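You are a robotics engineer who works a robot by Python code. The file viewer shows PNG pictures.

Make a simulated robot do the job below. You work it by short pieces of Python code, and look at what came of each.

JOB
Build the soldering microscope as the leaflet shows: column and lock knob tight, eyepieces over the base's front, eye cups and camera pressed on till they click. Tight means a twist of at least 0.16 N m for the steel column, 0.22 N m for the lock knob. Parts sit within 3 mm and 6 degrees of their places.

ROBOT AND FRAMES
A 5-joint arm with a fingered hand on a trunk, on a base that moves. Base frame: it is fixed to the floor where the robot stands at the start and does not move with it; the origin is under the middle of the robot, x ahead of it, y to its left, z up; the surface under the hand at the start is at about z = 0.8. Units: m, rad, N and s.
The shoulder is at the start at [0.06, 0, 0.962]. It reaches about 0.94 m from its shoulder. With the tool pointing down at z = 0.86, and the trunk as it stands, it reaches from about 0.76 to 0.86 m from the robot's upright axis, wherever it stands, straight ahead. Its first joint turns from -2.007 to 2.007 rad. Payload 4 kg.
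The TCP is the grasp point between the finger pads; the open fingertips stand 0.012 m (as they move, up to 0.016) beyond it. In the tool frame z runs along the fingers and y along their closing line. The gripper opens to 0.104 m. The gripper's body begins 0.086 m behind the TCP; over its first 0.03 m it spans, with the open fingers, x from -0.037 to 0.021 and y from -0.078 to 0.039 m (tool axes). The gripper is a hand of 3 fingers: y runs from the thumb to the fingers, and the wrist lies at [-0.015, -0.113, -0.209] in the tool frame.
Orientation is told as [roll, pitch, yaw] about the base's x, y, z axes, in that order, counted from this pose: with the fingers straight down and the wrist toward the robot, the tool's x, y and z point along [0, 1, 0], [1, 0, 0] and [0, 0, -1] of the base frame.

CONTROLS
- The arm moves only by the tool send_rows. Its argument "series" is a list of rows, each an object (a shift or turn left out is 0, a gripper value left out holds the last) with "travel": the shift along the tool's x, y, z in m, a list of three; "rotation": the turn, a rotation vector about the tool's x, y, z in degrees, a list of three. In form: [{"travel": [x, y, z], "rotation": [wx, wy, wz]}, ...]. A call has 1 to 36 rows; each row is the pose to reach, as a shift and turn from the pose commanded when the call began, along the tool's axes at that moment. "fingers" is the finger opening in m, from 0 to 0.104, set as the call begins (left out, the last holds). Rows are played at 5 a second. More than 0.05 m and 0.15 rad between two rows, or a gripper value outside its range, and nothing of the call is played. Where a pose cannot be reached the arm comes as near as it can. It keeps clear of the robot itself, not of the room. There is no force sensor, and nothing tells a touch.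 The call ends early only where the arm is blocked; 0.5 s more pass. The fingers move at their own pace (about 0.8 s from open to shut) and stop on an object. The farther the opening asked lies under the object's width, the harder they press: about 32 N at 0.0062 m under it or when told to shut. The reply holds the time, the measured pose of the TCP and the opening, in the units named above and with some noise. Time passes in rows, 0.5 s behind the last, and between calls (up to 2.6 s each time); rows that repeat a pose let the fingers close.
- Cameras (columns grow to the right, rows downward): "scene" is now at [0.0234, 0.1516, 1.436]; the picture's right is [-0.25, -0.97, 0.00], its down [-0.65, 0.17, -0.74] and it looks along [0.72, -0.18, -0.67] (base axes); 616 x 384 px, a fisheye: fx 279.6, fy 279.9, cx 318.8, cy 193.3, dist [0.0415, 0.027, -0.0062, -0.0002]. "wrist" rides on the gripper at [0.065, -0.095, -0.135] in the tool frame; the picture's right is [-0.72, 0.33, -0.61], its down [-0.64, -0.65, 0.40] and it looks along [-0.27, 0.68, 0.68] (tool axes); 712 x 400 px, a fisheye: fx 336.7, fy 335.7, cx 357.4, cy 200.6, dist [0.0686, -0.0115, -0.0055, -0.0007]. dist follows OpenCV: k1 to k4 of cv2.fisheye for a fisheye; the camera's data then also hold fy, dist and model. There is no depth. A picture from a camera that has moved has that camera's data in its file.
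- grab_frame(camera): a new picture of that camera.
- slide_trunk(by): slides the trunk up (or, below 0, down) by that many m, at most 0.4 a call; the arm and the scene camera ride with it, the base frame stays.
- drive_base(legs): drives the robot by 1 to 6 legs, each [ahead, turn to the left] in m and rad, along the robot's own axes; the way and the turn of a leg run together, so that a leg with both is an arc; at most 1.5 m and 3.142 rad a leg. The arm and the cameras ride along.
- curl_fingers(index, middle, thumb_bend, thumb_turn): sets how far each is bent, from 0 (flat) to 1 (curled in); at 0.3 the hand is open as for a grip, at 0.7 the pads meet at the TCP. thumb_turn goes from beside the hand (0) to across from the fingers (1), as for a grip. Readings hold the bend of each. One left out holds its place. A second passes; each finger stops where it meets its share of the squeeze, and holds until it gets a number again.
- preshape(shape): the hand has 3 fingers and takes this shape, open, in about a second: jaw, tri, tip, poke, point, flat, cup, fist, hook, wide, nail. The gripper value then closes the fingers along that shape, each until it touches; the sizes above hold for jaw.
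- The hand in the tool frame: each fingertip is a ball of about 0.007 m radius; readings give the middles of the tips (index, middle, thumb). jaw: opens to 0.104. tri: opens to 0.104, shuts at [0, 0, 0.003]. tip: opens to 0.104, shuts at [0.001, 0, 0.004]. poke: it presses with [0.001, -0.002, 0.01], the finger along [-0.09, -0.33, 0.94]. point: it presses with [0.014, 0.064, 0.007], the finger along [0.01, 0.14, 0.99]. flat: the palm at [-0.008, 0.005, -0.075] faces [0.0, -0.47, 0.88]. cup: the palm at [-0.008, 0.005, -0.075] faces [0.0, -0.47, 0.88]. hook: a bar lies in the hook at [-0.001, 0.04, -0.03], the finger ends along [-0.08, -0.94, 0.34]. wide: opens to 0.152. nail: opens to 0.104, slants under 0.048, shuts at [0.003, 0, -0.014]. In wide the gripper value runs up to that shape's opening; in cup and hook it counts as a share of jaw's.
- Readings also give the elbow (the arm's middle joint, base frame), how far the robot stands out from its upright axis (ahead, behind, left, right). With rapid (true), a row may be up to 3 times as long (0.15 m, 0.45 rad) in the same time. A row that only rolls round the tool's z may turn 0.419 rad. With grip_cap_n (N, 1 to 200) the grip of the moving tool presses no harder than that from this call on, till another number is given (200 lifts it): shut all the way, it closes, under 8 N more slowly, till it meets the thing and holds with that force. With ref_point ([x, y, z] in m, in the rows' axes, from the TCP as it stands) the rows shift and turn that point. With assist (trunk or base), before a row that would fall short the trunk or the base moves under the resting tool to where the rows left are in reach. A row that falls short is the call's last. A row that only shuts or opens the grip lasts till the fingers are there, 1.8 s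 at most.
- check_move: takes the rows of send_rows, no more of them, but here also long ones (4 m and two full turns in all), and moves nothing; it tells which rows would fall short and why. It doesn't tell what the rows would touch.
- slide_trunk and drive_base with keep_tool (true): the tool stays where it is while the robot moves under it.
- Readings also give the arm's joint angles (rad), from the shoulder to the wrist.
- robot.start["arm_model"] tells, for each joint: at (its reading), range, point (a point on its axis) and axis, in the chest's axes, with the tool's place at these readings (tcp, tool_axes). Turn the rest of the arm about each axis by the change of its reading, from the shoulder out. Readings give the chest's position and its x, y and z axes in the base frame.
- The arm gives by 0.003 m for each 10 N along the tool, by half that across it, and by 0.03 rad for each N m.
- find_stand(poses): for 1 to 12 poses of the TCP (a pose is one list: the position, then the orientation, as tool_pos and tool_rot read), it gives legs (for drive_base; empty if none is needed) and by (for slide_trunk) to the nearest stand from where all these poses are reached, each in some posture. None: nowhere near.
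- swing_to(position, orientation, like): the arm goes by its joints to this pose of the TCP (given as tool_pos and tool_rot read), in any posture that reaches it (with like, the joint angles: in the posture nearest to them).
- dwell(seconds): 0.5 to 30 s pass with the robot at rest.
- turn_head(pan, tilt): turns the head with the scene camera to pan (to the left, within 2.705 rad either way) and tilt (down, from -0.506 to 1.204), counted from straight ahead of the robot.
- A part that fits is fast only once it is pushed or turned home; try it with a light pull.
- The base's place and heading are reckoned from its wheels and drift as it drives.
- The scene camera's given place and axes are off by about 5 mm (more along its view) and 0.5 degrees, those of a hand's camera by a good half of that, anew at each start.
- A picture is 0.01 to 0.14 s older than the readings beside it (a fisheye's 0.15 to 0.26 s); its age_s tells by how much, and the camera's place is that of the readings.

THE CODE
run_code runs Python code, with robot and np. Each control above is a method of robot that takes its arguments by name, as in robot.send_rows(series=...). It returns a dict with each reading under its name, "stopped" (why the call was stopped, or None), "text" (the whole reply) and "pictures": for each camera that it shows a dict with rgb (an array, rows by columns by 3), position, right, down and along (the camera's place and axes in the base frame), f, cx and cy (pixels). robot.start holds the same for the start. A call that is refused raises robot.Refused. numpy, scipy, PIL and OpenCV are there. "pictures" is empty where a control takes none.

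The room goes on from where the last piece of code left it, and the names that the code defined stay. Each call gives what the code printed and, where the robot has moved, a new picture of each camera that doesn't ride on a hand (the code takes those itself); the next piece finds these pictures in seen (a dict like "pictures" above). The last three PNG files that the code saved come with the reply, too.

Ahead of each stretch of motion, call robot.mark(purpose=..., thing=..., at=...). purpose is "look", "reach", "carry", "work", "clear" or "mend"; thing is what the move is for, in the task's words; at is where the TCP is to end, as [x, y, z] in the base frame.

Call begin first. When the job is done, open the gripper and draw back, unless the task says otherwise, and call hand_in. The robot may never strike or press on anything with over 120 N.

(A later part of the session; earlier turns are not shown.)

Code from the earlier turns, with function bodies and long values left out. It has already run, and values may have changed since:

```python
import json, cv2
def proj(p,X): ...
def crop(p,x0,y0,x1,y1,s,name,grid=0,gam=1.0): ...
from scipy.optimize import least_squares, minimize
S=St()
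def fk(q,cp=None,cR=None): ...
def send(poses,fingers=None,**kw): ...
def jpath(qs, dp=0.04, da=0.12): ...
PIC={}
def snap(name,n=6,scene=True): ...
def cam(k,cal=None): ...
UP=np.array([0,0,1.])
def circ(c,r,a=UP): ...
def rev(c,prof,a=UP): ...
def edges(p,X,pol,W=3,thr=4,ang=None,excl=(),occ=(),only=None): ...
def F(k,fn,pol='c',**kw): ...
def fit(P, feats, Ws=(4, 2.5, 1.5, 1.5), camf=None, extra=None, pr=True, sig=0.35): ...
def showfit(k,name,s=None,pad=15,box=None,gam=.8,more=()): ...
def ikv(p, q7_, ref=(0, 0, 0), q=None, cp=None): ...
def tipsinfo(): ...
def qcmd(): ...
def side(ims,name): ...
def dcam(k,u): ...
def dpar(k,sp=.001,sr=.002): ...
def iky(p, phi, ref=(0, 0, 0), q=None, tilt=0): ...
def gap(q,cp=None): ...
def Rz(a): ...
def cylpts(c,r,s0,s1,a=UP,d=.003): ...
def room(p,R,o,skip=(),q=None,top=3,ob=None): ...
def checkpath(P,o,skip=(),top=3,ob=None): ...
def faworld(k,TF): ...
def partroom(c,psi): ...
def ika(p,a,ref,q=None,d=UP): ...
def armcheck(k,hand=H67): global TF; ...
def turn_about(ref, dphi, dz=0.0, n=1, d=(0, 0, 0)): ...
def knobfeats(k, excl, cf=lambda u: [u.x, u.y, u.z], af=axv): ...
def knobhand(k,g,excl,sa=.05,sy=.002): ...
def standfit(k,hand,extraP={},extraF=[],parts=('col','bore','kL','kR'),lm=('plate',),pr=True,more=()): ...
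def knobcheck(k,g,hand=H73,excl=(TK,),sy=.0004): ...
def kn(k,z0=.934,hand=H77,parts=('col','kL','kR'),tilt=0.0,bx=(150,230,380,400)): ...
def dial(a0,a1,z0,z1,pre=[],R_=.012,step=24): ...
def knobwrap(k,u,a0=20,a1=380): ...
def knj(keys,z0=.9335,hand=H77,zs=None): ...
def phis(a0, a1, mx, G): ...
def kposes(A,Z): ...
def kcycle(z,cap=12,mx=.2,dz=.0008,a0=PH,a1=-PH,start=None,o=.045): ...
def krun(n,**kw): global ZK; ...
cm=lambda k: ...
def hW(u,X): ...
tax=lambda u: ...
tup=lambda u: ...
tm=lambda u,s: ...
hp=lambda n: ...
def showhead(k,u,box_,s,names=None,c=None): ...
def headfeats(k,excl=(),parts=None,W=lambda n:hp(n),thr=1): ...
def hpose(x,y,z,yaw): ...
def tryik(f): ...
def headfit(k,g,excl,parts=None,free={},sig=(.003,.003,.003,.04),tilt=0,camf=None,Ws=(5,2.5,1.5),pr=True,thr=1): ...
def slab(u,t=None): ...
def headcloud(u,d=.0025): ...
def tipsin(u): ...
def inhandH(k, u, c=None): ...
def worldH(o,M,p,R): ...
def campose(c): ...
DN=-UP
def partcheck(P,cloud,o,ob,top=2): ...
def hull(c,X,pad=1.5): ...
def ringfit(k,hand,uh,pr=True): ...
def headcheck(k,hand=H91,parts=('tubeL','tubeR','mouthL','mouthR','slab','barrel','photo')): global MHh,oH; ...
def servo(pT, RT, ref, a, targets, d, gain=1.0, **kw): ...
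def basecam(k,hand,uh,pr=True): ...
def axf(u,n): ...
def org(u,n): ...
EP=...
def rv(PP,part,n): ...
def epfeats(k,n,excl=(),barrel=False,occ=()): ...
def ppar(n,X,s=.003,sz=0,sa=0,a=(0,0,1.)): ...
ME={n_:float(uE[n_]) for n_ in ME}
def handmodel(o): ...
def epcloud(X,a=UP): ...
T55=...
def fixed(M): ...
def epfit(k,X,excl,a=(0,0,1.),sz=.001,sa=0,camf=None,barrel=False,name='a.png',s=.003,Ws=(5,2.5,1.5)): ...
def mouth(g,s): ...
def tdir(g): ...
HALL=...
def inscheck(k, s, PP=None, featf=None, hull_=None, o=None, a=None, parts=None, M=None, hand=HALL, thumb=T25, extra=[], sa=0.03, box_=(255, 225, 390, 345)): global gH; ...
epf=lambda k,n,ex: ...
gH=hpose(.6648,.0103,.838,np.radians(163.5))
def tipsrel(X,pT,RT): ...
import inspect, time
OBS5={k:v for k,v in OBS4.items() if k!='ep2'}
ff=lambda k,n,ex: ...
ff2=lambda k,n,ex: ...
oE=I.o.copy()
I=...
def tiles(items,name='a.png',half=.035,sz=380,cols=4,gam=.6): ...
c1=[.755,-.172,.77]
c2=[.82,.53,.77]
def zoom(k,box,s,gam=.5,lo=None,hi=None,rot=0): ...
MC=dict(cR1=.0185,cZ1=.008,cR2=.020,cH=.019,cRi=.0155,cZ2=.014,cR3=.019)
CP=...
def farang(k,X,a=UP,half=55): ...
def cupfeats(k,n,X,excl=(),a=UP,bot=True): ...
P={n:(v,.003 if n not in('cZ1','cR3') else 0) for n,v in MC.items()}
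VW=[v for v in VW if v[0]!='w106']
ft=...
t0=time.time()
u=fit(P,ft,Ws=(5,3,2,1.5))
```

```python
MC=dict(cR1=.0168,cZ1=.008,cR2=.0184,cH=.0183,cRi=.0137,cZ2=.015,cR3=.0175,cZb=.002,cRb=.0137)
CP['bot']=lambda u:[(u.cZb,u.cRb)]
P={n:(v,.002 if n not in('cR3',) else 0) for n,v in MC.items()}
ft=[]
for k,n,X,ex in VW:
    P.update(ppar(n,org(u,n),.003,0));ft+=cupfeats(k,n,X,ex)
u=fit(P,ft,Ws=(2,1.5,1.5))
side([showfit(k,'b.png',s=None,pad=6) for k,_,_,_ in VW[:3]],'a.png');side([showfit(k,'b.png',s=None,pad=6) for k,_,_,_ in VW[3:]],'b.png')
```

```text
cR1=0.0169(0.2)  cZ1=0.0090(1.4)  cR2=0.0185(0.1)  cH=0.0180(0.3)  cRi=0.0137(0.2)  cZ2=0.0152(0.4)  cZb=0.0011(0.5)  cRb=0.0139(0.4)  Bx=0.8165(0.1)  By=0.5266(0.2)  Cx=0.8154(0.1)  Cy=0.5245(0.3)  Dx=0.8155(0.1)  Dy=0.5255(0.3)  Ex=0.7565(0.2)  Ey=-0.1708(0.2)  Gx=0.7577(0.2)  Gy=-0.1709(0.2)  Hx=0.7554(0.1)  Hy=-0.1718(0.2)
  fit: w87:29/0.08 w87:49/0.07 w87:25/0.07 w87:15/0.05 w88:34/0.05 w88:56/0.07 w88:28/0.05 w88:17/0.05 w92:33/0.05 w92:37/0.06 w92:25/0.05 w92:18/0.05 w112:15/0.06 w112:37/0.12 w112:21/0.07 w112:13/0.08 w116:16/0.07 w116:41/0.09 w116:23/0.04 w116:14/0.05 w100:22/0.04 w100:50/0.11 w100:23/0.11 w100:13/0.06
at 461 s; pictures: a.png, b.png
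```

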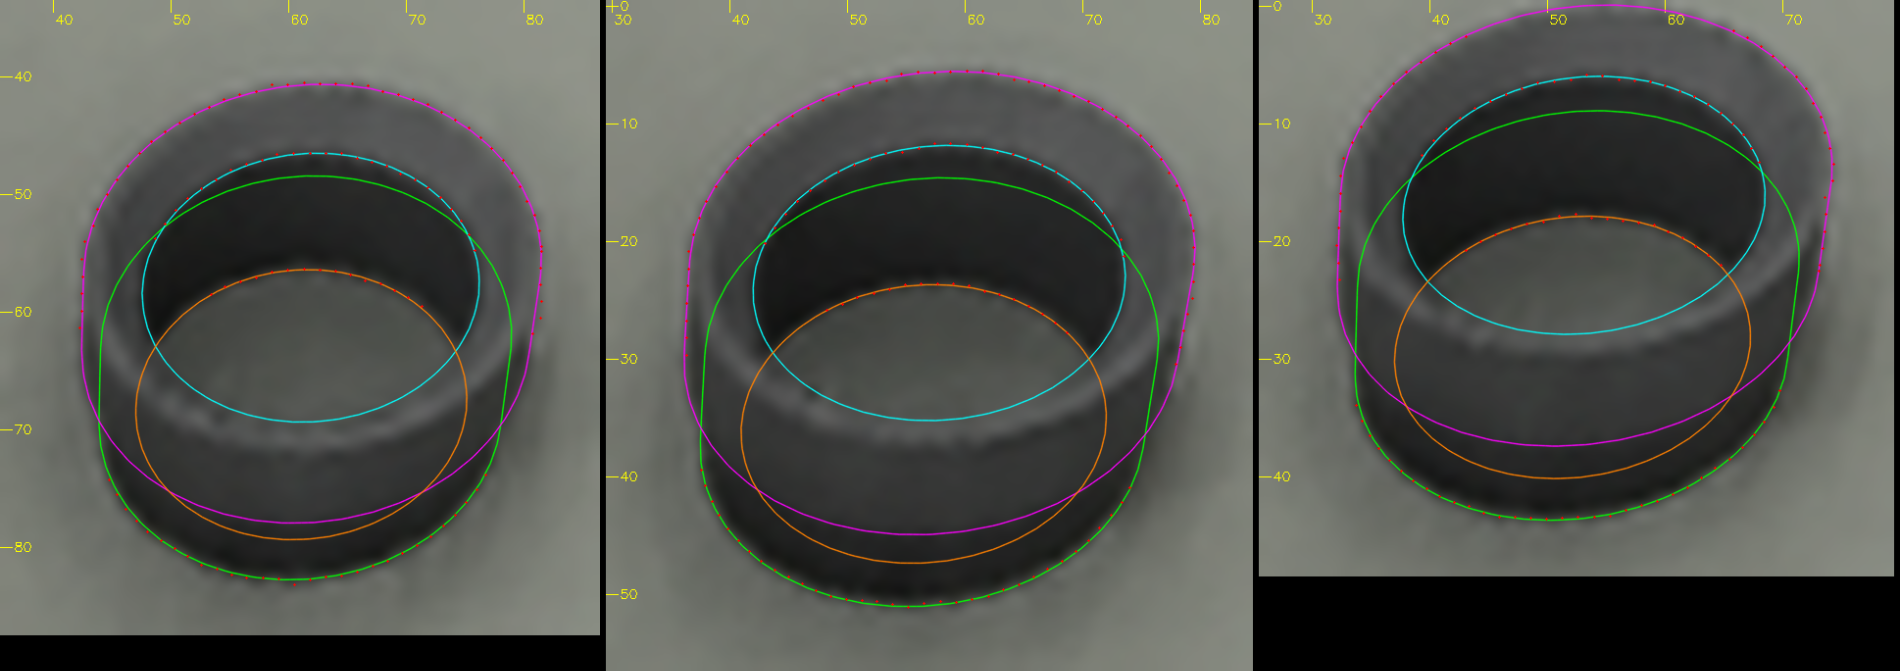

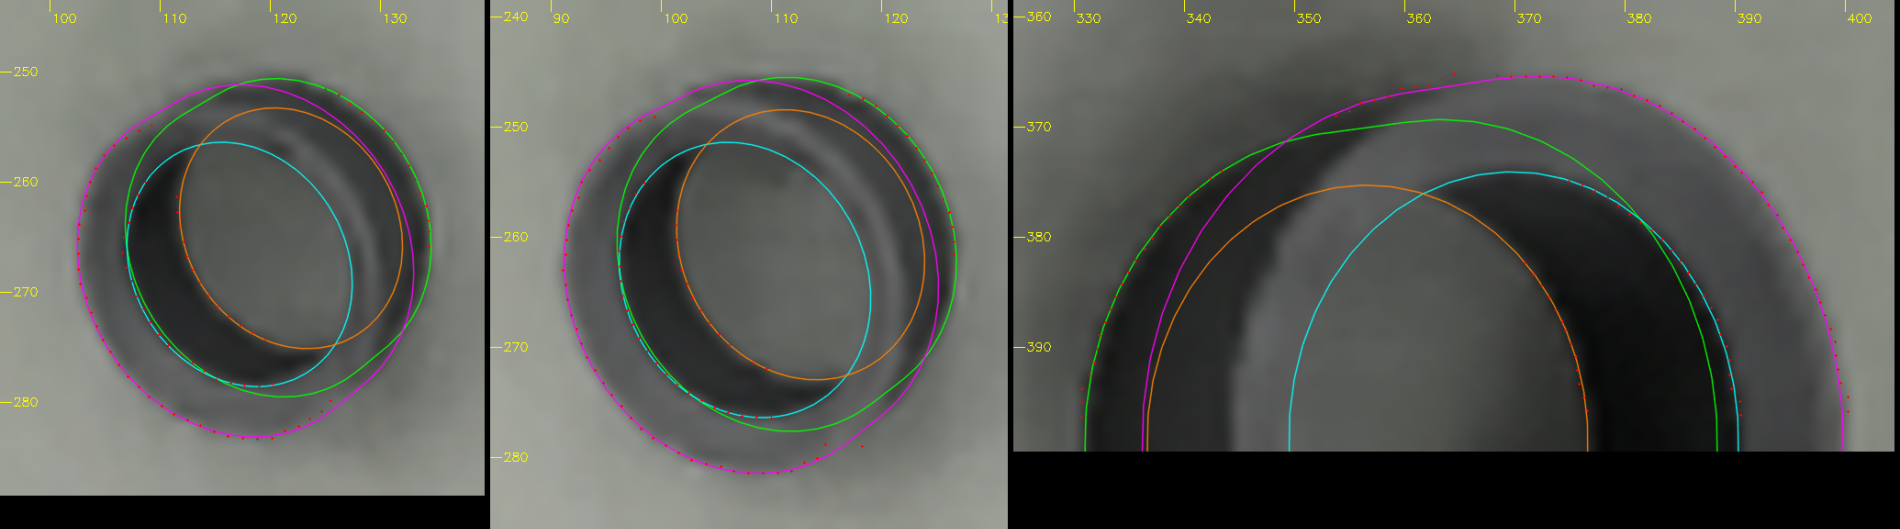

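```python
MC={n:float(u[n]) for n in MC};print(MC)
C1=np.array([.7557,-.1715,.76]);C2=np.array([.8157,.5255,.76])
def cupcloud(X,a=UP): return np.vstack([cylpts(X,.0169,0,.009,a),cylpts(X,.0185,.009,.018,a)])
def seat(g,s): return mouth(g,s)-tdir(g)*(MC_seat)
MC_seat=ME['eZ1']-ME['eZ0']
OBS5['epR']=epcloud(mouth(gH,1)+tdir(gH)*.0225,-tdir(gH));OBS5['cup1']=cupcloud(C1);OBS5['cup2']=cupcloud(C2)
refC=np.array([-.002,-.0015,.004])
def ikr(p,q7_,ref,q):
    # roll given, the closing line level
    q=q.copy();ref=np.array(ref,float)
    def mk(x): return np.array([x[0],x[1],0,x[2],0,x[3],q7_])
    f=least_squares(lambda x:(lambda P,R:np.r_[P+R@ref-p,.1*R[2,1]])(*fk(mk(x))),q[[0,1,3,5]]);return mk(f.x)
for q7_ in (2.98,2.94,2.9,2.8):
    q=ikr(C1+[0,0,.0135],q7_,refC,np.array([0,1.2,0,1.2,0,1.2,2.9]));p,R=fk(q);a=DN@R
    print(q7_,q.round(3),'a',a.round(3),gap(q),room(p,R,.06,('cup1',),q,3,OBS5))
    o=refC+a*.0135
    for s_ in (1,):
        qi=ika(seat(gH,s_),a,o,qcmd(),tdir(gH));print('   ins',qi.round(3))
print('cup2')
for ph in (0,-5,-8,-10,-14):
    q=iky(C2+[0,0,.0135],np.radians(ph),refC,np.array([-.6,1.5,0,1,0,.3,0]));p,R=fk(q);a=DN@R
    print(ph,q.round(3),'a',a.round(3),gap(q),room(p,R,.06,('cup2',),q,3,OBS5))
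    qi=ika(seat(gH,-1),a,refC+a*.0135,np.array([.3,1,0,2.3,0,-.2,-2.9]),tdir(gH));print('   ins',qi.round(3))
```

```text
{'cR1': 0.016934423945815485, 'cZ1': 0.00902647884619365, 'cR2': 0.01848272107180271, 'cH': 0.018019407697896093, 'cRi': 0.013700360616789763, 'cZ2': 0.015201778223919011, 'cR3': 0.0175, 'cZb': 0.0011291226090315177, 'cRb': 0.013887549693964205}
2.98 [0.617 2.03  0.    0.215 0.    1.291 2.98 ] a [0.062 0.253 0.966] joint [ 0.7966 -0.1915  1.0142] fore 0.2947 neck 0.3961 bench-index 1.8 | base-middle 34.6 | knobs-palm 66.5
   ins [ 0.499  0.997  0.     2.469  0.    -0.546  2.683]
2.94 [0.62  2.03  0.    0.215 0.    1.292 2.94 ] a [0.077 0.254 0.964] joint [ 0.7956 -0.193   1.0142] fore 0.2955 neck 0.3971 bench-index 1.7 | base-middle 36.4 | knobs-palm 69.1
   ins [ 0.505  0.996  0.     2.468  0.    -0.544  2.635]
2.9 [0.623 2.03  0.    0.215 0.    1.293 2.9  ] a [0.092 0.256 0.962] joint [ 0.7946 -0.1945  1.0142] fore 0.2964 neck 0.3981 bench-index 1.5 | base-middle 37.9 | knobs-palm 71.7
   ins [ 0.512  0.995  0.     2.468  0.    -0.542  2.586]
2.8 [0.63  2.03  0.    0.215 0.    1.294 2.8  ] a [0.13  0.264 0.956] joint [ 0.792  -0.1982  1.0143] fore 0.2986 neck 0.4007 bench-index 0.9 | base-middle 40.6 | knobs-palm 78.3
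   ins [ 0.527  0.993  0.     2.465  0.    -0.538  2.464]
cup2
0 [-0.618  1.777  0.     0.885  0.    -0.167 -0.024] a [0.014 0.    1.   ] joint [0.7327 0.4497 0.9868] fore 0.0611 neck 0.0985 bench-index 6.2 | leaflet-fore 16.2 | holder-thumb 63.0
ika short 0.01219240828135417
   ins [ 0.204  0.916  0.     2.352  0.    -0.094 -3.002]
-5 [-0.612  1.777  0.     0.89   0.    -0.173  0.078] a [-0.047  0.     0.999] joint [0.7334 0.4462 0.9858] fore 0.0613 neck 0.0993 bench-middle 5.9 | leaflet-fore 16.3 | holder-thumb 64.3
   ins [ 0.226  0.915  0.     2.347  0.    -0.083 -2.991]
-8 [-0.609  1.777  0.     0.896  0.    -0.182  0.139] a [-0.084  0.     0.996] joint [0.7332 0.4438 0.9848] fore 0.0608 neck 0.0993 bench-middle 5.5 | leaflet-fore 15.8 | holder-thumb 65.1
   ins [ 0.218  0.915  0.     2.341  0.    -0.074 -2.923]
-10 [-0.606  1.777  0.     0.9    0.    -0.189  0.18 ] a [-0.109  0.     0.994] joint [0.7328 0.442  0.984 ] fore 0.0602 neck 0.0992 bench-middle 5.3 | leaflet-fore 15.3 | holder-thumb 65.7
   ins [ 0.213  0.915  0.     2.337  0.    -0.066 -2.878]
-14 [-0.602  1.777  0.     0.911  0.    -0.21   0.262] a [-0.159  0.     0.987] joint [0.7314 0.4382 0.9819] fore 0.0585 neck 0.0986 bench-middle 4.9 | leaflet-fore 13.5 | holder-thumb 66.8
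   ins [ 0.203  0.914  0.     2.325  0.    -0.045 -2.787]
at 461 s; pictures: none, as the robot has not moved
```

```python
for ph in (0,-5,-8,-10,-12,-14,-18):
    q=iky(C1+[0,0,.0135],np.radians(ph),refC,np.array([.6,1.5,0,1,0,.3,0]));p,R=fk(q);a=DN@R
    qi=ika(seat(gH,-1),a,refC+a*.0135,np.array([.3,1,0,2.3,0,-.2,-2.9]),tdir(gH))
    print(ph,q.round(3),'a',a.round(3),room(p,R,.06,('cup1',),q,4,OBS5),'ins q7 %.2f'%qi[6])
```

```text
ika short 0.01267462127081473
0 [ 0.651  1.637  0.     1.34   0.    -0.482 -0.028] a [0.017 0.    1.   ] knobs-cam -4.7 | bench-index 6.2 | block-cam 15.1 | collar-cam 23.5 ins q7 -3.00
-5 [ 0.658  1.639  0.     1.342  0.    -0.487  0.073] a [-0.044  0.     0.999] knobs-cam 0.5 | bench-middle 5.9 | block-cam 18.1 | collar-cam 23.4 ins q7 -3.00
-8 [ 0.662  1.641  0.     1.344  0.    -0.494  0.133] a [-0.08   0.     0.997] knobs-cam 3.7 | bench-middle 5.6 | block-cam 20.2 | collar-cam 24.2 ins q7 -2.93
-10 [ 0.665  1.642  0.     1.347  0.    -0.5    0.174] a [-0.105  0.     0.994] bench-middle 5.4 | knobs-cam 5.8 | block-cam 21.6 | collar-cam 25.0 ins q7 -2.88
-12 [ 0.668  1.644  0.     1.349  0.    -0.508  0.214] a [-0.13   0.     0.992] bench-middle 5.1 | knobs-cam 7.9 | block-cam 23.2 | collar-cam 25.9 ins q7 -2.84
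-14 [ 0.67   1.646  0.     1.352  0.    -0.518  0.255] a [-0.155  0.     0.988] bench-middle 4.9 | knobs-cam 9.9 | block-cam 24.8 | knob-cam 26.7 ins q7 -2.79
-18 [ 0.675  1.651  0.     1.358  0.    -0.541  0.338] a [-0.207  0.     0.978] bench-middle 4.4 | knobs-cam 13.6 | block-cam 28.0 | knob-cam 28.7 ins q7 -2.71
at 461 s; pictures: none, as the robot has not moved
```

```python
d=I.d;q0=qcmd();X0=S.Cp+S.CR@oE;a0=(S.CR.T@d)
qr1=ika(X0-d*.010,a0,oE,q0,d);qr2=ika(X0-d*.036,a0,oE,qr1,d)
E0n=np.array([-.002,.001,.001])
PH1=np.radians(-13)
qh=iky(C1+[0,0,.0135+.034]-E0n,PH1,refC,np.array([.6,1.5,0,1,0,.3,0]))
qm1=ikv([.615,-.085,1.0],2.1,q=qr2)
qm2=iky([.725,-.185,.91],np.radians(-32),refC,qh,tilt=np.radians(10))
for q in (qr1,qr2,qm1,qm2,qh): print(q.round(3),fk(q)[0].round(3))
P1=[fk(q0),fk(q0),fk(qr1)]+jpath([qr1,qr2,qm1,qm2,qh],dp=.04,da=.26)
print(len(P1));checkpath(P1,.055,ob=OBS5,top=4)
```

```text
[ 0.509  0.961  0.     2.318  0.    -0.153  2.77 ] [ 0.602 -0.016  0.963]
[ 0.52   0.888  0.     2.395  0.    -0.158  2.758] [ 0.588 -0.012  0.984]
[0.717 0.852 0.    2.206 0.    0.084 2.1  ] [ 0.615 -0.085  1.   ]
[ 0.747  1.225  0.     1.768  0.    -0.403  0.626] [ 0.726 -0.187  0.914]
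[ 0.668  1.545  0.     1.456  0.    -0.519  0.235] [ 0.76  -0.173  0.811]
16
[ 0.608 -0.018  0.955] epR-middle 11.4 | tubes-middle 11.6 | slab-index 22.6 | photo-thumb 32.5
[ 0.608 -0.018  0.955] epR-middle 11.4 | tubes-middle 11.6 | slab-index 22.6 | photo-thumb 32.5
[ 0.602 -0.016  0.963] epR-middle 11.4 | tubes-middle 15.5 | slab-index 31.9 | photo-thumb 40.5
[ 0.591 -0.011  0.977] epR-thumb 17.1 | tubes-middle 31.1 | slab-index 50.8 | epL-middle 53.9
[ 0.596 -0.04   0.991] epR-middle 21.2 | tubes-middle 35.8 | slab-middle 57.2 | photo-thumb 71.3
[ 0.607 -0.076  0.997] epR-middle 49.9 | tubes-middle 56.5 | slab-middle 71.3 | photo-thumb 87.0
[ 0.633 -0.098  1.003] epR-middle 74.7 | tubes-middle 76.5 | slab-middle 79.1 | photo-thumb 95.3
[ 0.658 -0.115  1.002] slab-middle 95.1 | epR-middle 100.9 | photo-thumb 101.2 | tubes-middle 101.5
[ 0.678 -0.132  0.994] photo-thumb 104.8 | body-thumb 107.6 | hknobs-thumb 107.7 | slab-thumb 108.9
[ 0.694 -0.147  0.979] knobs-thumb 102.9 | hknobs-thumb 104.6 | body-thumb 105.1 | knob-thumb 106.8
[ 0.707 -0.162  0.958] knobs-thumb 92.5 | knob-thumb 101.8 | hknobs-thumb 102.3 | body-thumb 104.9
[ 0.719 -0.177  0.931] knobs-thumb 89.2 | knob-thumb 106.1 | hknobs-thumb 106.2 | collar-thumb 107.7
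[ 0.733 -0.192  0.9  ] knobs-thumb 94.5 | cup1-middle 109.8 | hknobs-thumb 112.4 | collar-thumb 114.1
[ 0.746 -0.19   0.864] cup1-middle 77.5 | bench-middle 88.5 | knobs-thumb 88.5 | knob-cam 92.8
[ 0.756 -0.179  0.828] cup1-thumb 41.0 | knob-cam 51.1 | bench-middle 54.9 | base-thumb 59.6
[ 0.76  -0.173  0.811] cup1-thumb 24.3 | knob-cam 32.9 | knobs-cam 37.9 | bench-middle 38.0
at 461 s; pictures: none, as the robot has not moved
```

```python
robot.mark(purpose='clear',thing='eyepiece 2',at=[float(x) for x in fk(qr2)[0]])
qr15=ika(X0-d*.024,a0,oE,qr1,d);qr2=ika(X0-d*.040,a0,oE,qr1,d)
r=send([fk(q0),fk(q0),fk(qr1),fk(qr15),fk(qr2)],fingers=.055)
w=snap('117',scene=False);crop(w,200,190,460,400,5,'a.png',10)
```

```text
t 463.8 stop None pos [0.5829, -0.011, 0.9891] rpy [0.008, 0.66, 3.021] open 0.0551 bend [0.49, 0.49, 0.49, 1.0] q [0.522, 0.867, 0.0, 2.421, 0.0, -0.162, 2.756] chest [0.2535, 0.1405, 1.3899] xyh [0.2531, 0.1411, 0.014]
  err mm [-2.9  0.4  1.5] deg [-0.02  0.04 -0.13]
at 464 s; pictures: scene, w.png, a.png
```

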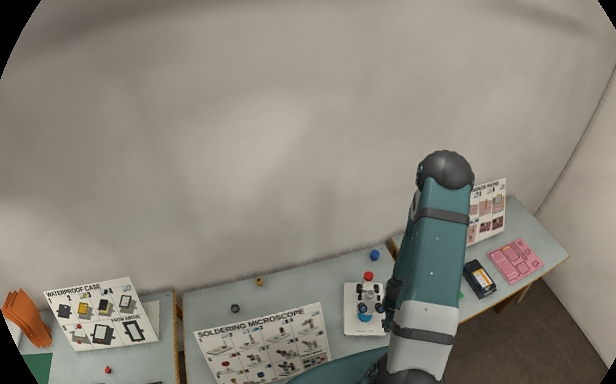

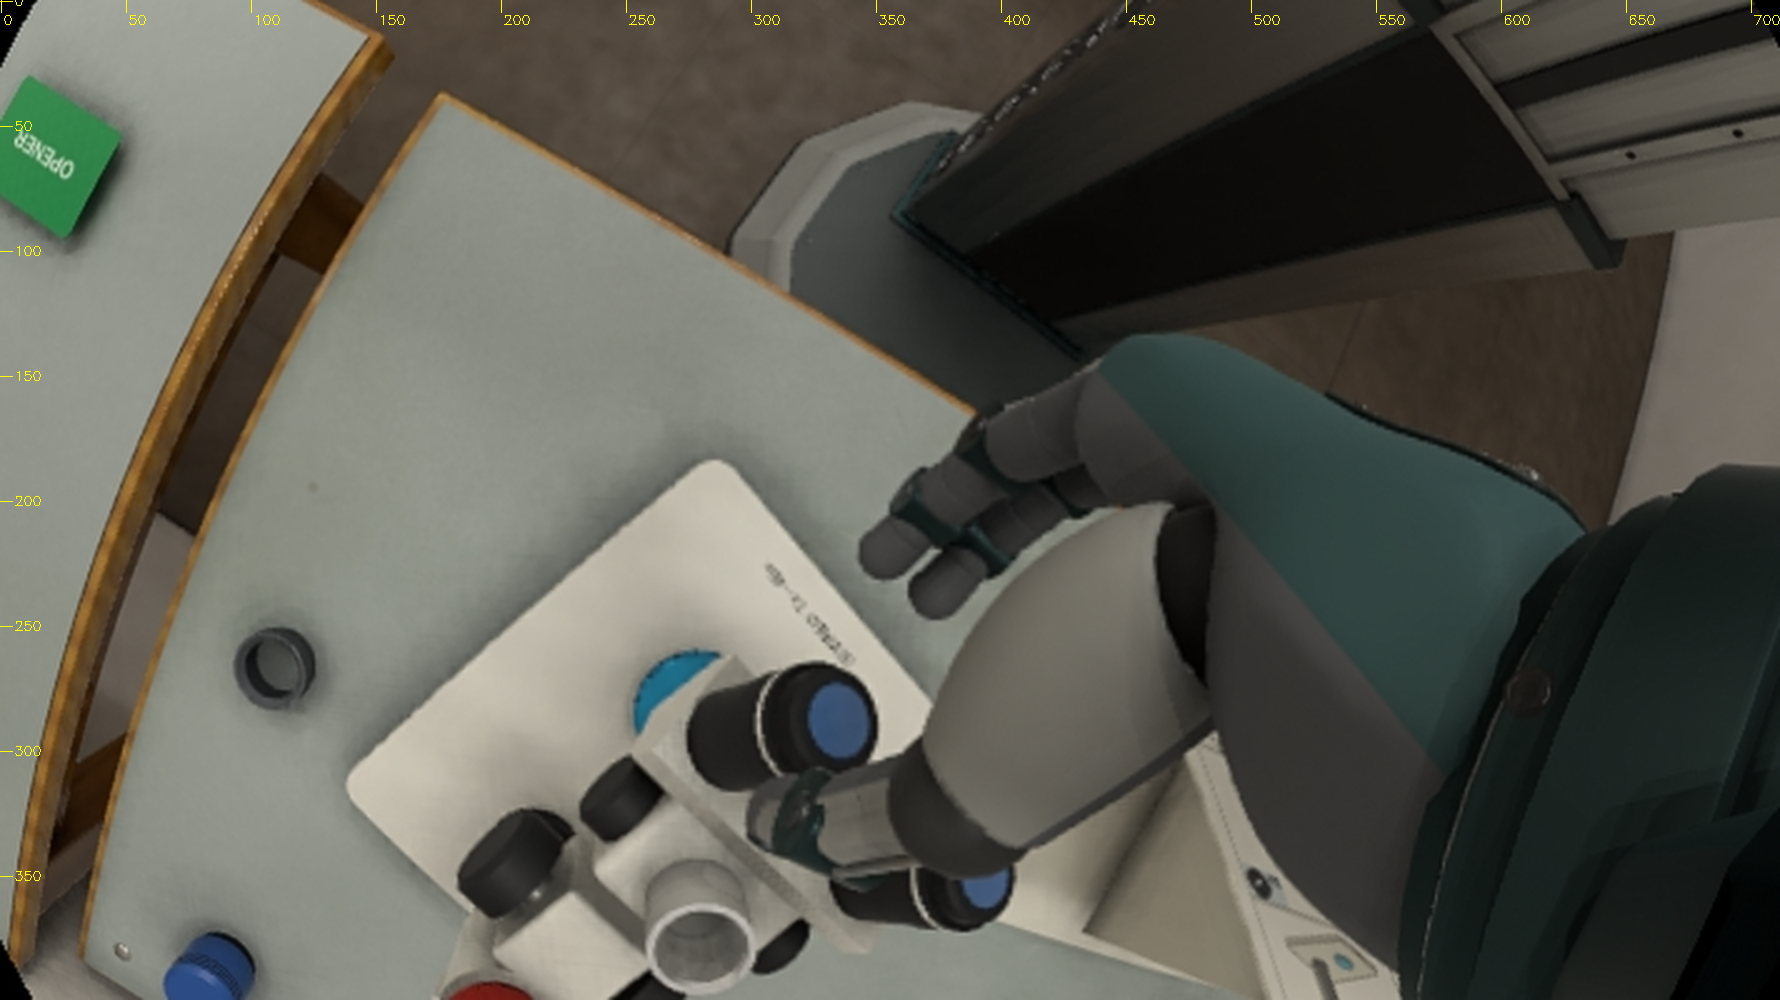

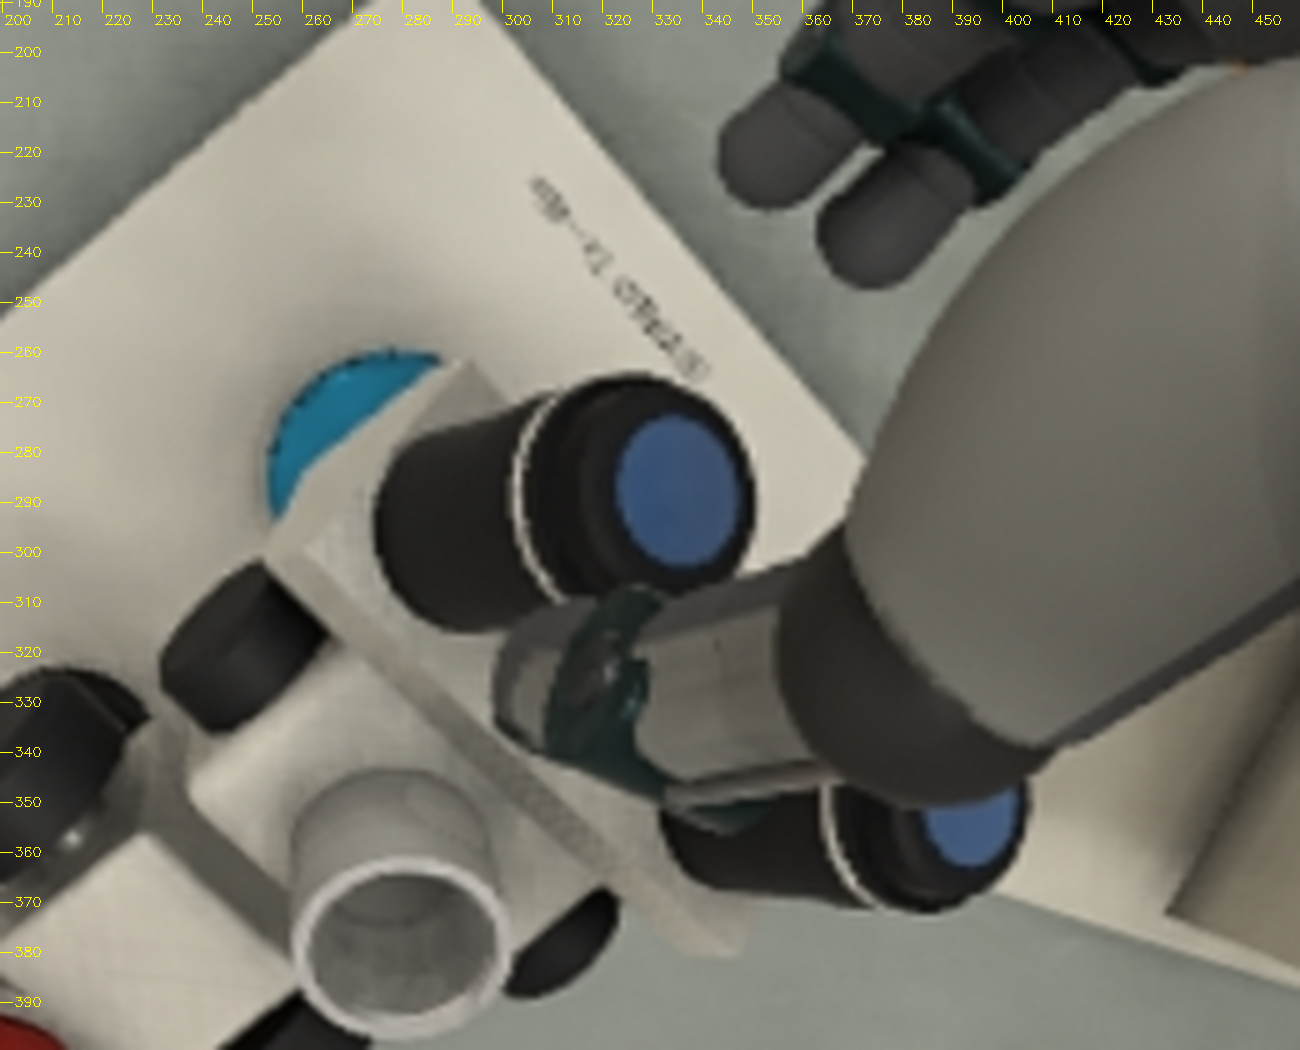

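```python
def mounted(k,s,uh,cf,excl,t0=.0225,lens=True,pr=True,thr=4,free=.0004):
    m,d=mouth(uh,s),tdir(uh);side_=Rz(uh.hyaw)@[0,-1,0];up_=np.cross(d,side_);up_*=np.sign(up_[2])
    O=lambda u:m+d*u.dep+side_*u.ol+up_*u.ou
    P=fixed(ME);P.update(dep=(t0,.002),ol=(0,free),ou=(0,free))
    R_=lambda part:(lambda u:rev(O(u),EP[part](u),-d))
    ring=lambda u:rev(O(u),[(u.eZw,u.eR)],-d)
    ft=[F(k,R_('body'),'d',thr=8,excl=excl,occ=[R_('neck')]),F(k,R_('neck'),'d',thr=8,excl=excl,occ=[R_('body')]),F(k,ring,'b',thr=6,excl=excl,ang=farang(k,m,d,60)+np.array([0,0]) if False else None,W=1.5)][:2]
    if lens: ft.append(F(k,R_('lens'),[-.3,.2,1],thr=4,excl=excl))
    return fit(P,ft,Ws=(3,2,1.5),camf=cf,pr=pr)
k='w117';ub=basecam(k,[HALL,T55],gH,pr=False);cf=lambda k_,v:dcam(k_,ub)
mR=np.array([[300,262],[355,258],[355,315],[303,315]],float);mL=np.array([[358,340],[410,340],[410,378],[358,378]],float)
uh=headfit(k,gH,[HALL,T55,mR,mL],parts=('tubeL','tubeR','slab','photo','photoi','knobL','knobR'),tilt=.005,sig=(.001,.001,.001,.02),camf=cf)
print(T55)
u=mounted(k,1,uh,cf,[T55]);a1=showfit(k,'a.png');u=mounted(k,-1,uh,cf,[T55]);a2=showfit(k,'a.png');side([a1,a2],'a.png')
```

```text
hx=0.6636(0.3)  hy=0.0114(0.2)  hz=0.8416(0.3)  hyaw=2.8559(1.5)  hta=-0.0007(2.1)  htb=-0.0035(2.8)
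  fit: w117:27/0.11 w117:63/0.16 w117:62/0.18 w117:108/0.36 w117:60/0.22 w117:27/0.12 w117:35/0.14
[(296, 322), (303, 311), (322, 304), (335, 305), (356, 300), (368, 290), (372, 260), (400, 225), (470, 195), (712, 170), (712, 400), (560, 400), (480, 300), (400, 352), (355, 358), (320, 352), (298, 340)]
dep=0.0210(0.4)  ol=-0.0001(0.2)  ou=0.0001(0.3)
  fit: w117:29/0.20 w117:30/0.12 w117:70/0.14
dep=0.0212(0.4)  ol=0.0001(0.3)  ou=0.0000(0.2)
  fit: w117:26/0.18 w117:17/0.17 w117:24/0.12
at 464 s; pictures: a.png
```

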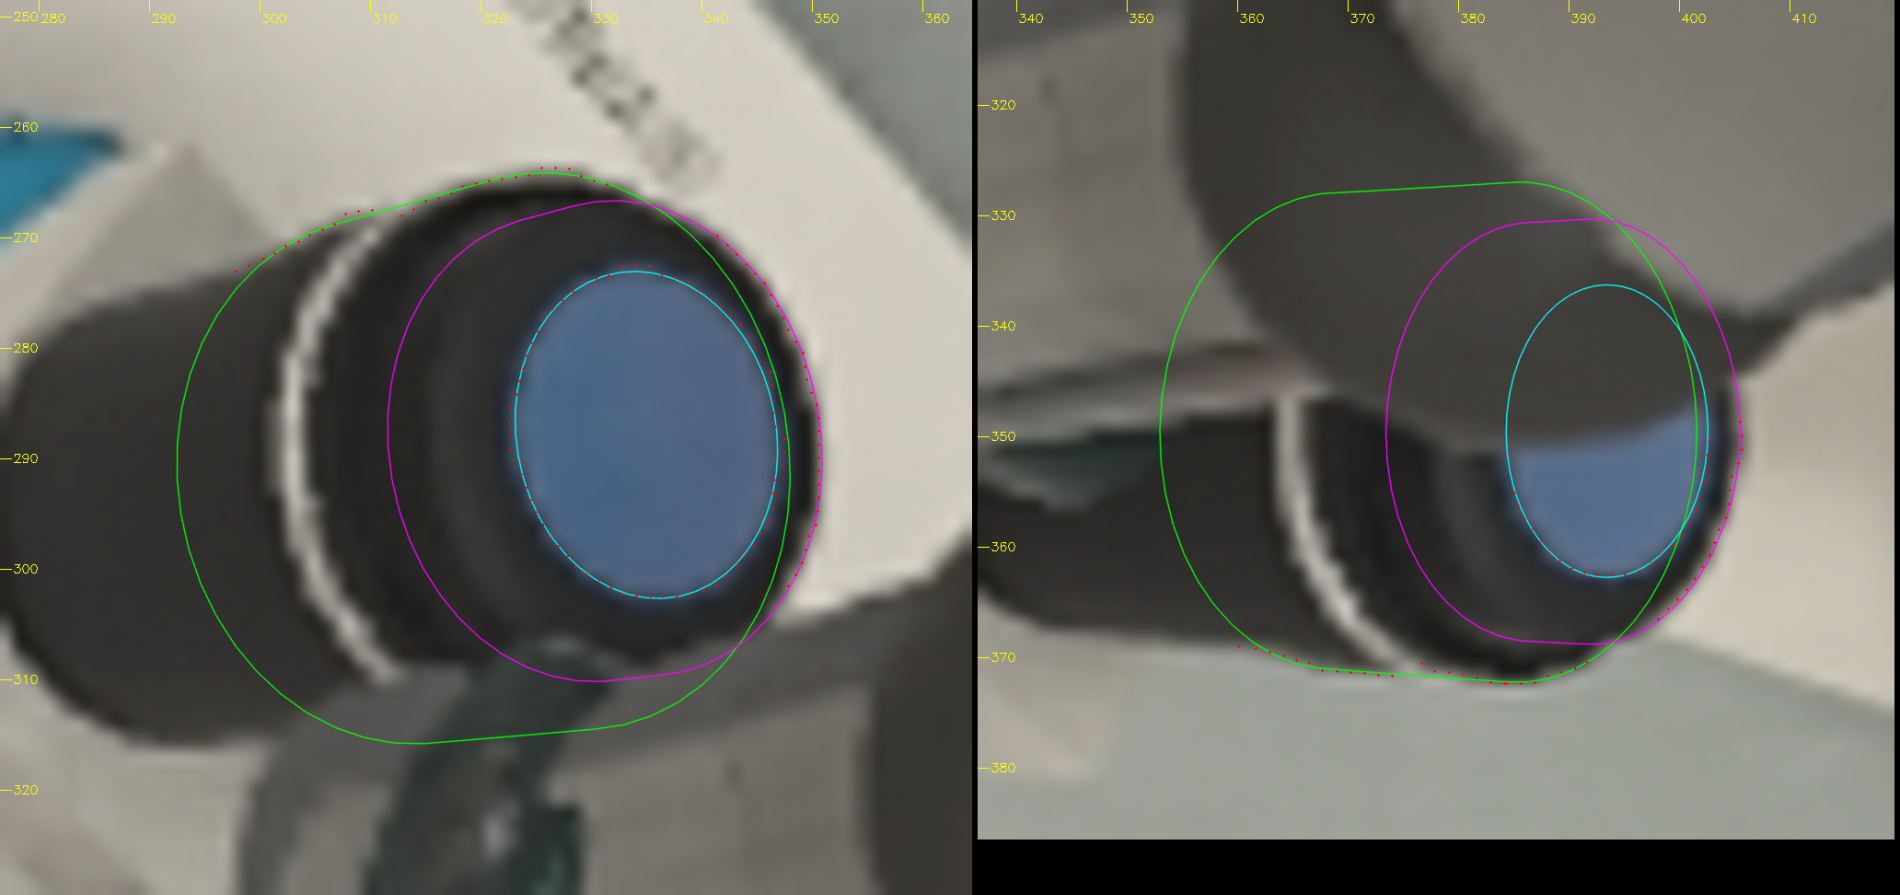

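```python
q0=qcmd()
P1=jpath([q0,qm1,qm2,qh],dp=.04,da=.26);checkpath(P1[:4],.055,ob=OBS5,top=2)
robot.mark(purpose='reach',thing='eye cup 1',at=[float(x) for x in C1+[0,0,.0175]])
r=send(P1+[P1[-1]],rapid=True);w=snap('118',scene=False);tipsinfo();crop(w,240,200,420,380,6,'a.png',10)
```

```text
[ 0.592 -0.03   0.99 ] epR-middle 18.9 | tubes-middle 36.1
[ 0.602 -0.068  0.995] epR-middle 43.1 | tubes-middle 51.2
[ 0.629 -0.094  1.002] epR-middle 69.3 | tubes-middle 71.8
[ 0.656 -0.113  1.003] slab-middle 92.3 | epR-middle 97.2
t 466.8 stop None pos [0.7588, -0.1705, 0.8121] rpy [0.144, 0.002, -0.844] open 0.0551 bend [0.49, 0.49, 0.49, 1.0] q [0.665, 1.536, 0.0, 1.475, 0.0, -0.527, 0.236] chest [0.2539, 0.1402, 1.3899] xyh [0.2531, 0.1411, 0.014]
  err mm [-2.2  2.6  1.8] deg [ 0.12  0.04 -0.15]
t 466.8 bend [0.49, 0.49, 0.49, 1.0] open 0.0551 tips [[0.0068, 0.0334, 0.0038], [-0.0111, 0.0343, 0.0042], [0.0004, -0.0356, 0.0035]] h [ 0.0244  0.0249 -0.0305] v [ 0.0231  0.024  -0.0186]
at 467 s; pictures: scene, w.png, a.png
```

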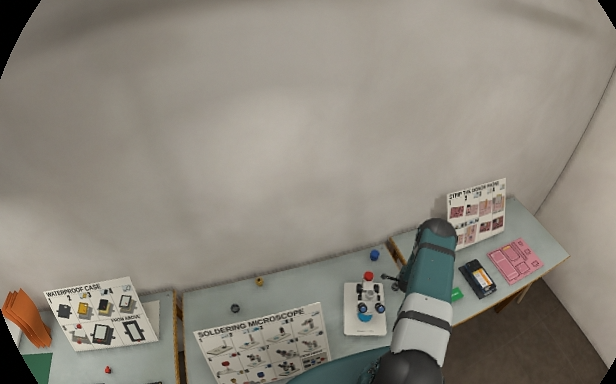

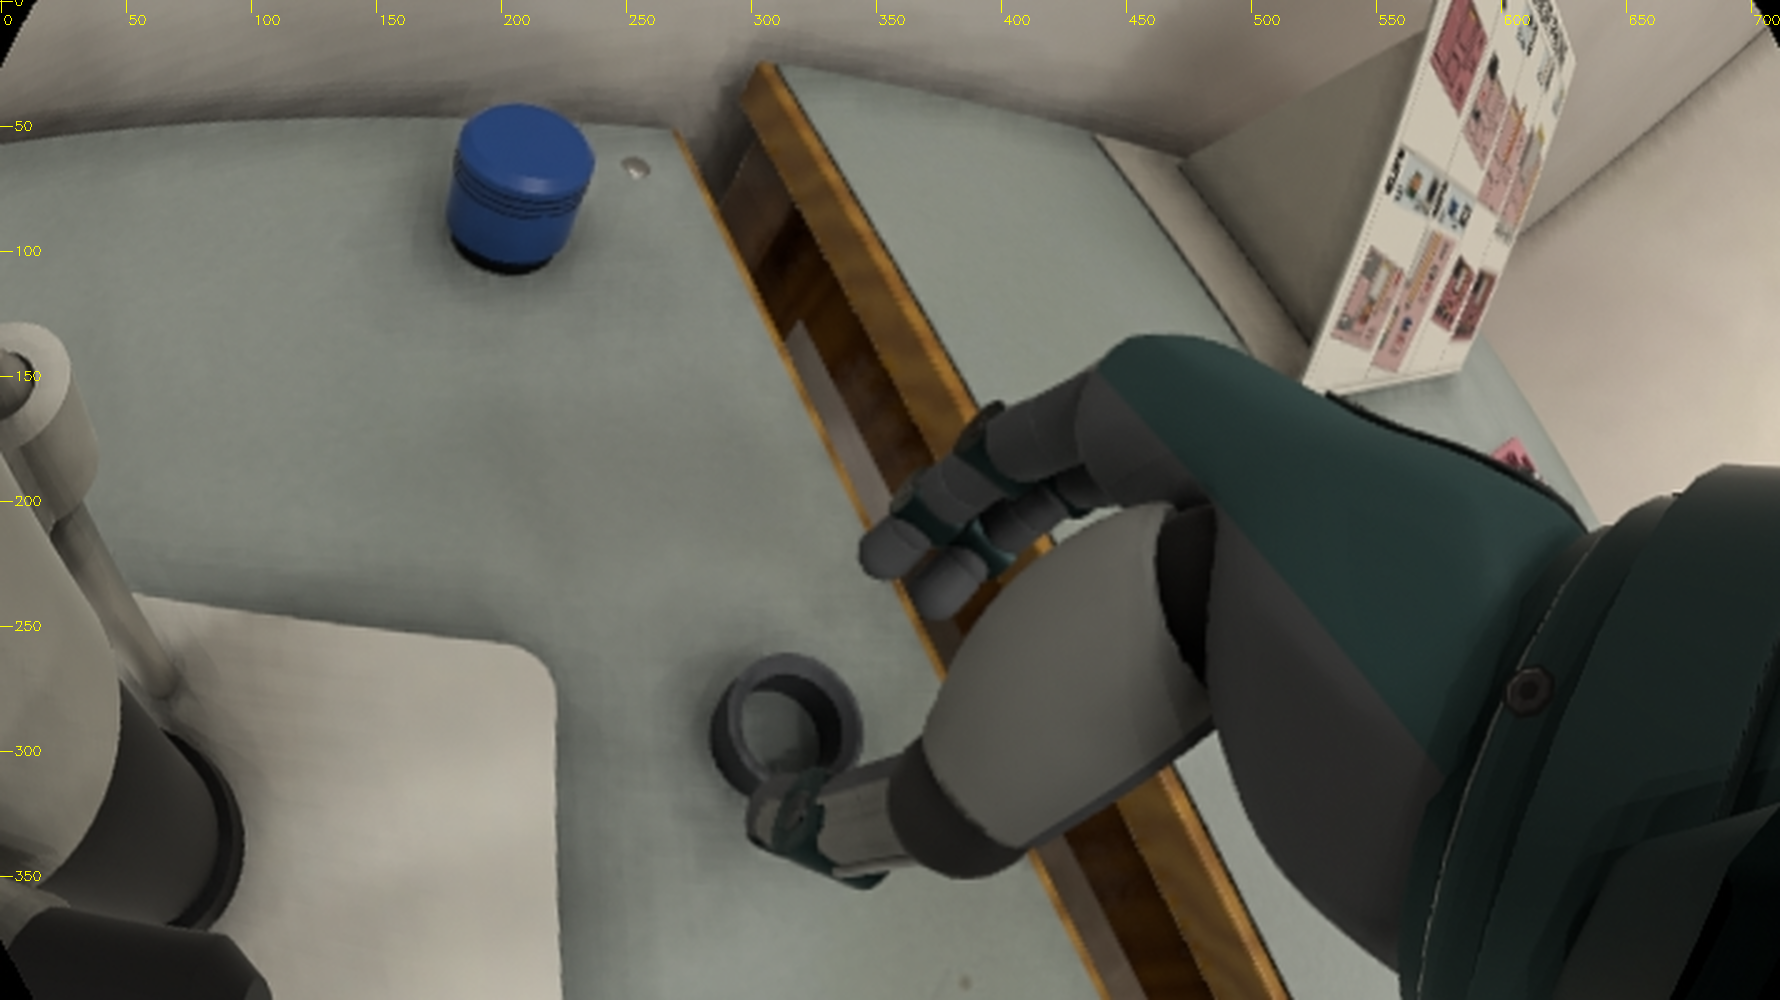

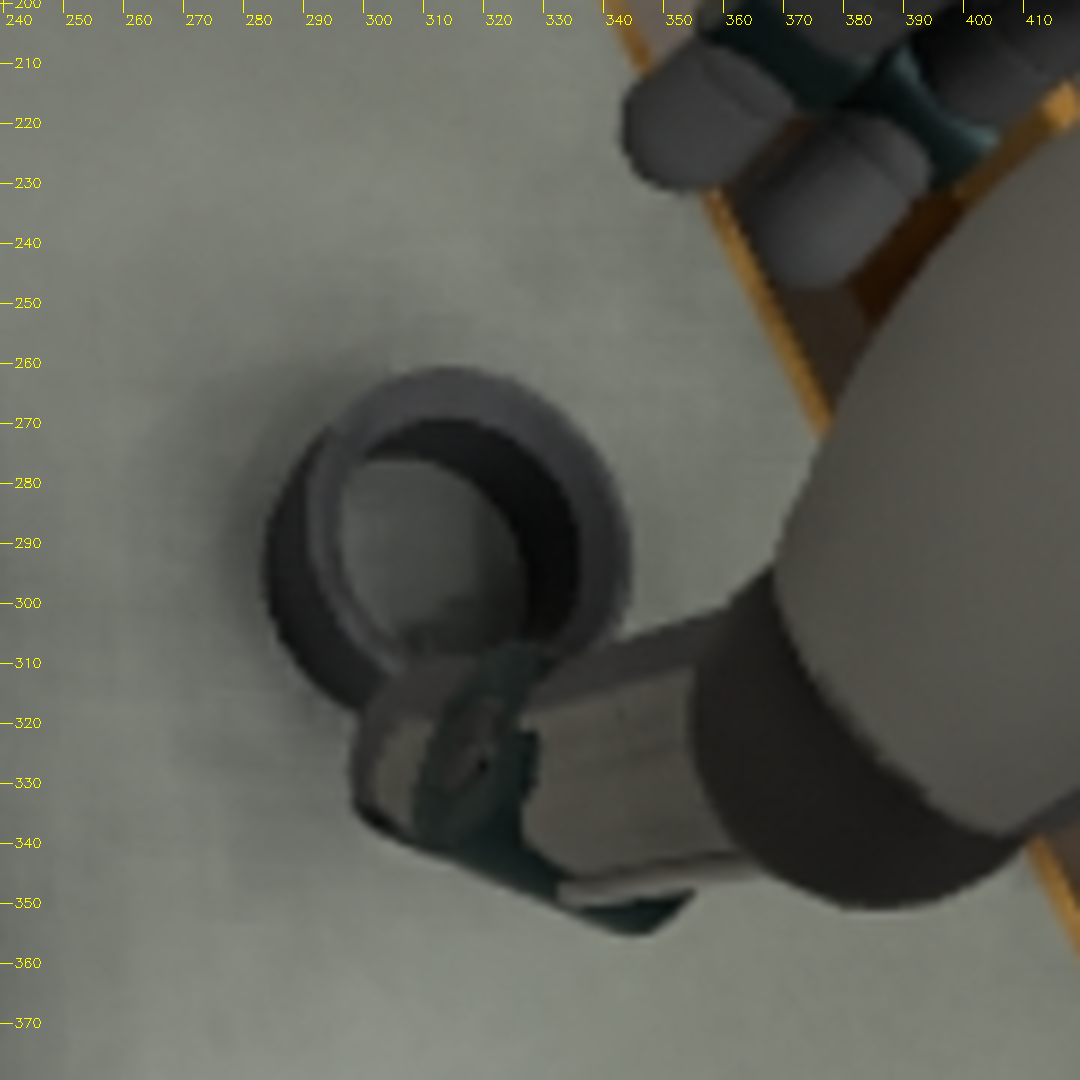

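```python
def cupfit(k,X,excl,a=UP,sz=.0005,sa=0,camf=None,name='a.png',s=.003,Ws=(5,2.5,1.5),bot=True,box=None):
    a=np.array(a,float);P=fixed(MC);P.update(ppar('A',X,s,sz,sa,a/a[2]));u=fit(P,cupfeats(k,'A',X,excl,a,bot),Ws=Ws,camf=camf)
    if name: showfit(k,name,12,15,box=box)
    return org(u,'A'),axf(u,'A')
X,A_=cupfit('w118',C1,[T55],sz=.002);c=cam('w118');pc,Rc=campose(c);print(X.round(4),((X-pc)@Rc).round(4),(pc-S.Cp).round(4))
X0_,A_=cupfit('w118',C1,[T55],sz=0,name=None);print(X0_.round(4))
```

```text
Ax=0.7568(0.1)  Ay=-0.1713(0.2)  Az=0.7602(0.4)
  fit: w118:31/0.06 w118:74/0.13 w118:45/0.12 w118:26/0.13
[ 0.7568 -0.1713  0.7602] [-0.0081 -0.0018  0.0507] [-0.0023  0.0009  0.0011]
Ax=0.7568(0.1)  Ay=-0.1714(0.0)
  fit: w118:31/0.07 w118:74/0.12 w118:45/0.11 w118:26/0.12
[ 0.7568 -0.1714  0.76  ]
at 467 s; pictures: a.png
```

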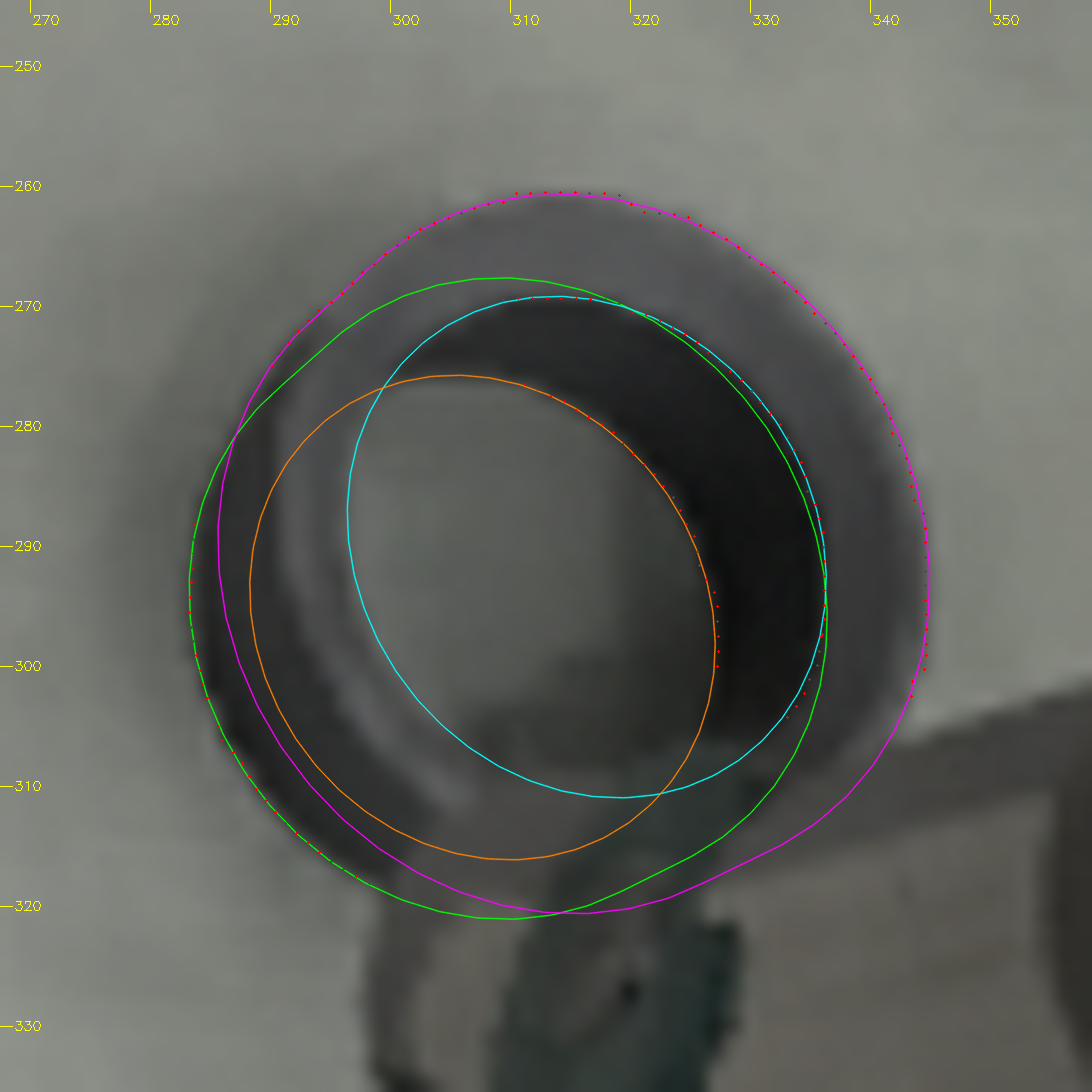

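```python
C1=np.array([.7568,-.1713,.76]);refC=np.array([-.001,-.0012,.004])
e=pc+Rc@refC-(S.Cp+S.CR@refC);print(e)
q=qcmd();P1=[]
for h in (.036,.024,.016,.0135):
    q=iky(C1+[0,0,h]-e+[0,0,.0005],PH1,refC,q);P1.append(fk(q))
checkpath(P1,.055,ob=OBS5,top=4)
r=send(P1);w=snap('119',scene=False)
X,A_=cupfit('w119',C1,[T55],sz=.002);pc,Rc=campose(cam('w119'));print(X.round(4),'band centre in hand',((X+[0,0,.0135]-pc)@Rc).round(4),(pc-S.Cp).round(4))
```

```text
[-0.0023  0.0009  0.0011]
[ 0.76  -0.173  0.799] cup1-thumb 14.2 | bench-middle 26.8 | knobs-cam 27.6 | knob-cam 28.0
[ 0.76  -0.173  0.787] cup1-thumb 5.8 | bench-middle 14.8 | knobs-cam 17.4 | knob-cam 25.8
[ 0.76  -0.173  0.779] cup1-thumb 4.3 | bench-middle 6.8 | knobs-cam 11.2 | block-cam 24.9
[ 0.76  -0.173  0.777] cup1-thumb 4.2 | bench-middle 4.3 | knobs-cam 9.4 | block-cam 24.1
t 468.0 stop None pos [0.757, -0.1718, 0.7775] rpy [0.144, 0.002, -0.844] open 0.0551 bend [0.49, 0.49, 0.49, 1.0] q [0.667, 1.639, 0.0, 1.361, 0.0, -0.517, 0.236] chest [0.254, 0.1403, 1.3899] xyh [0.2531, 0.1411, 0.014]
  err mm [-3.2  1.   0.5] deg [ 0.17 -0.02 -0.23]
Ax=0.7564(0.1)  Ay=-0.1704(0.2)  Az=0.7615(0.3)
  fit: w119:40/0.10 w119:53/0.11 w119:49/0.16 w119:29/0.13
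[ 0.7564 -0.1704  0.7615] band centre in hand [-0.0004 -0.0011  0.0036] [-0.0031  0.0015  0.0016]
at 468 s; pictures: scene, w.png, a.png
```

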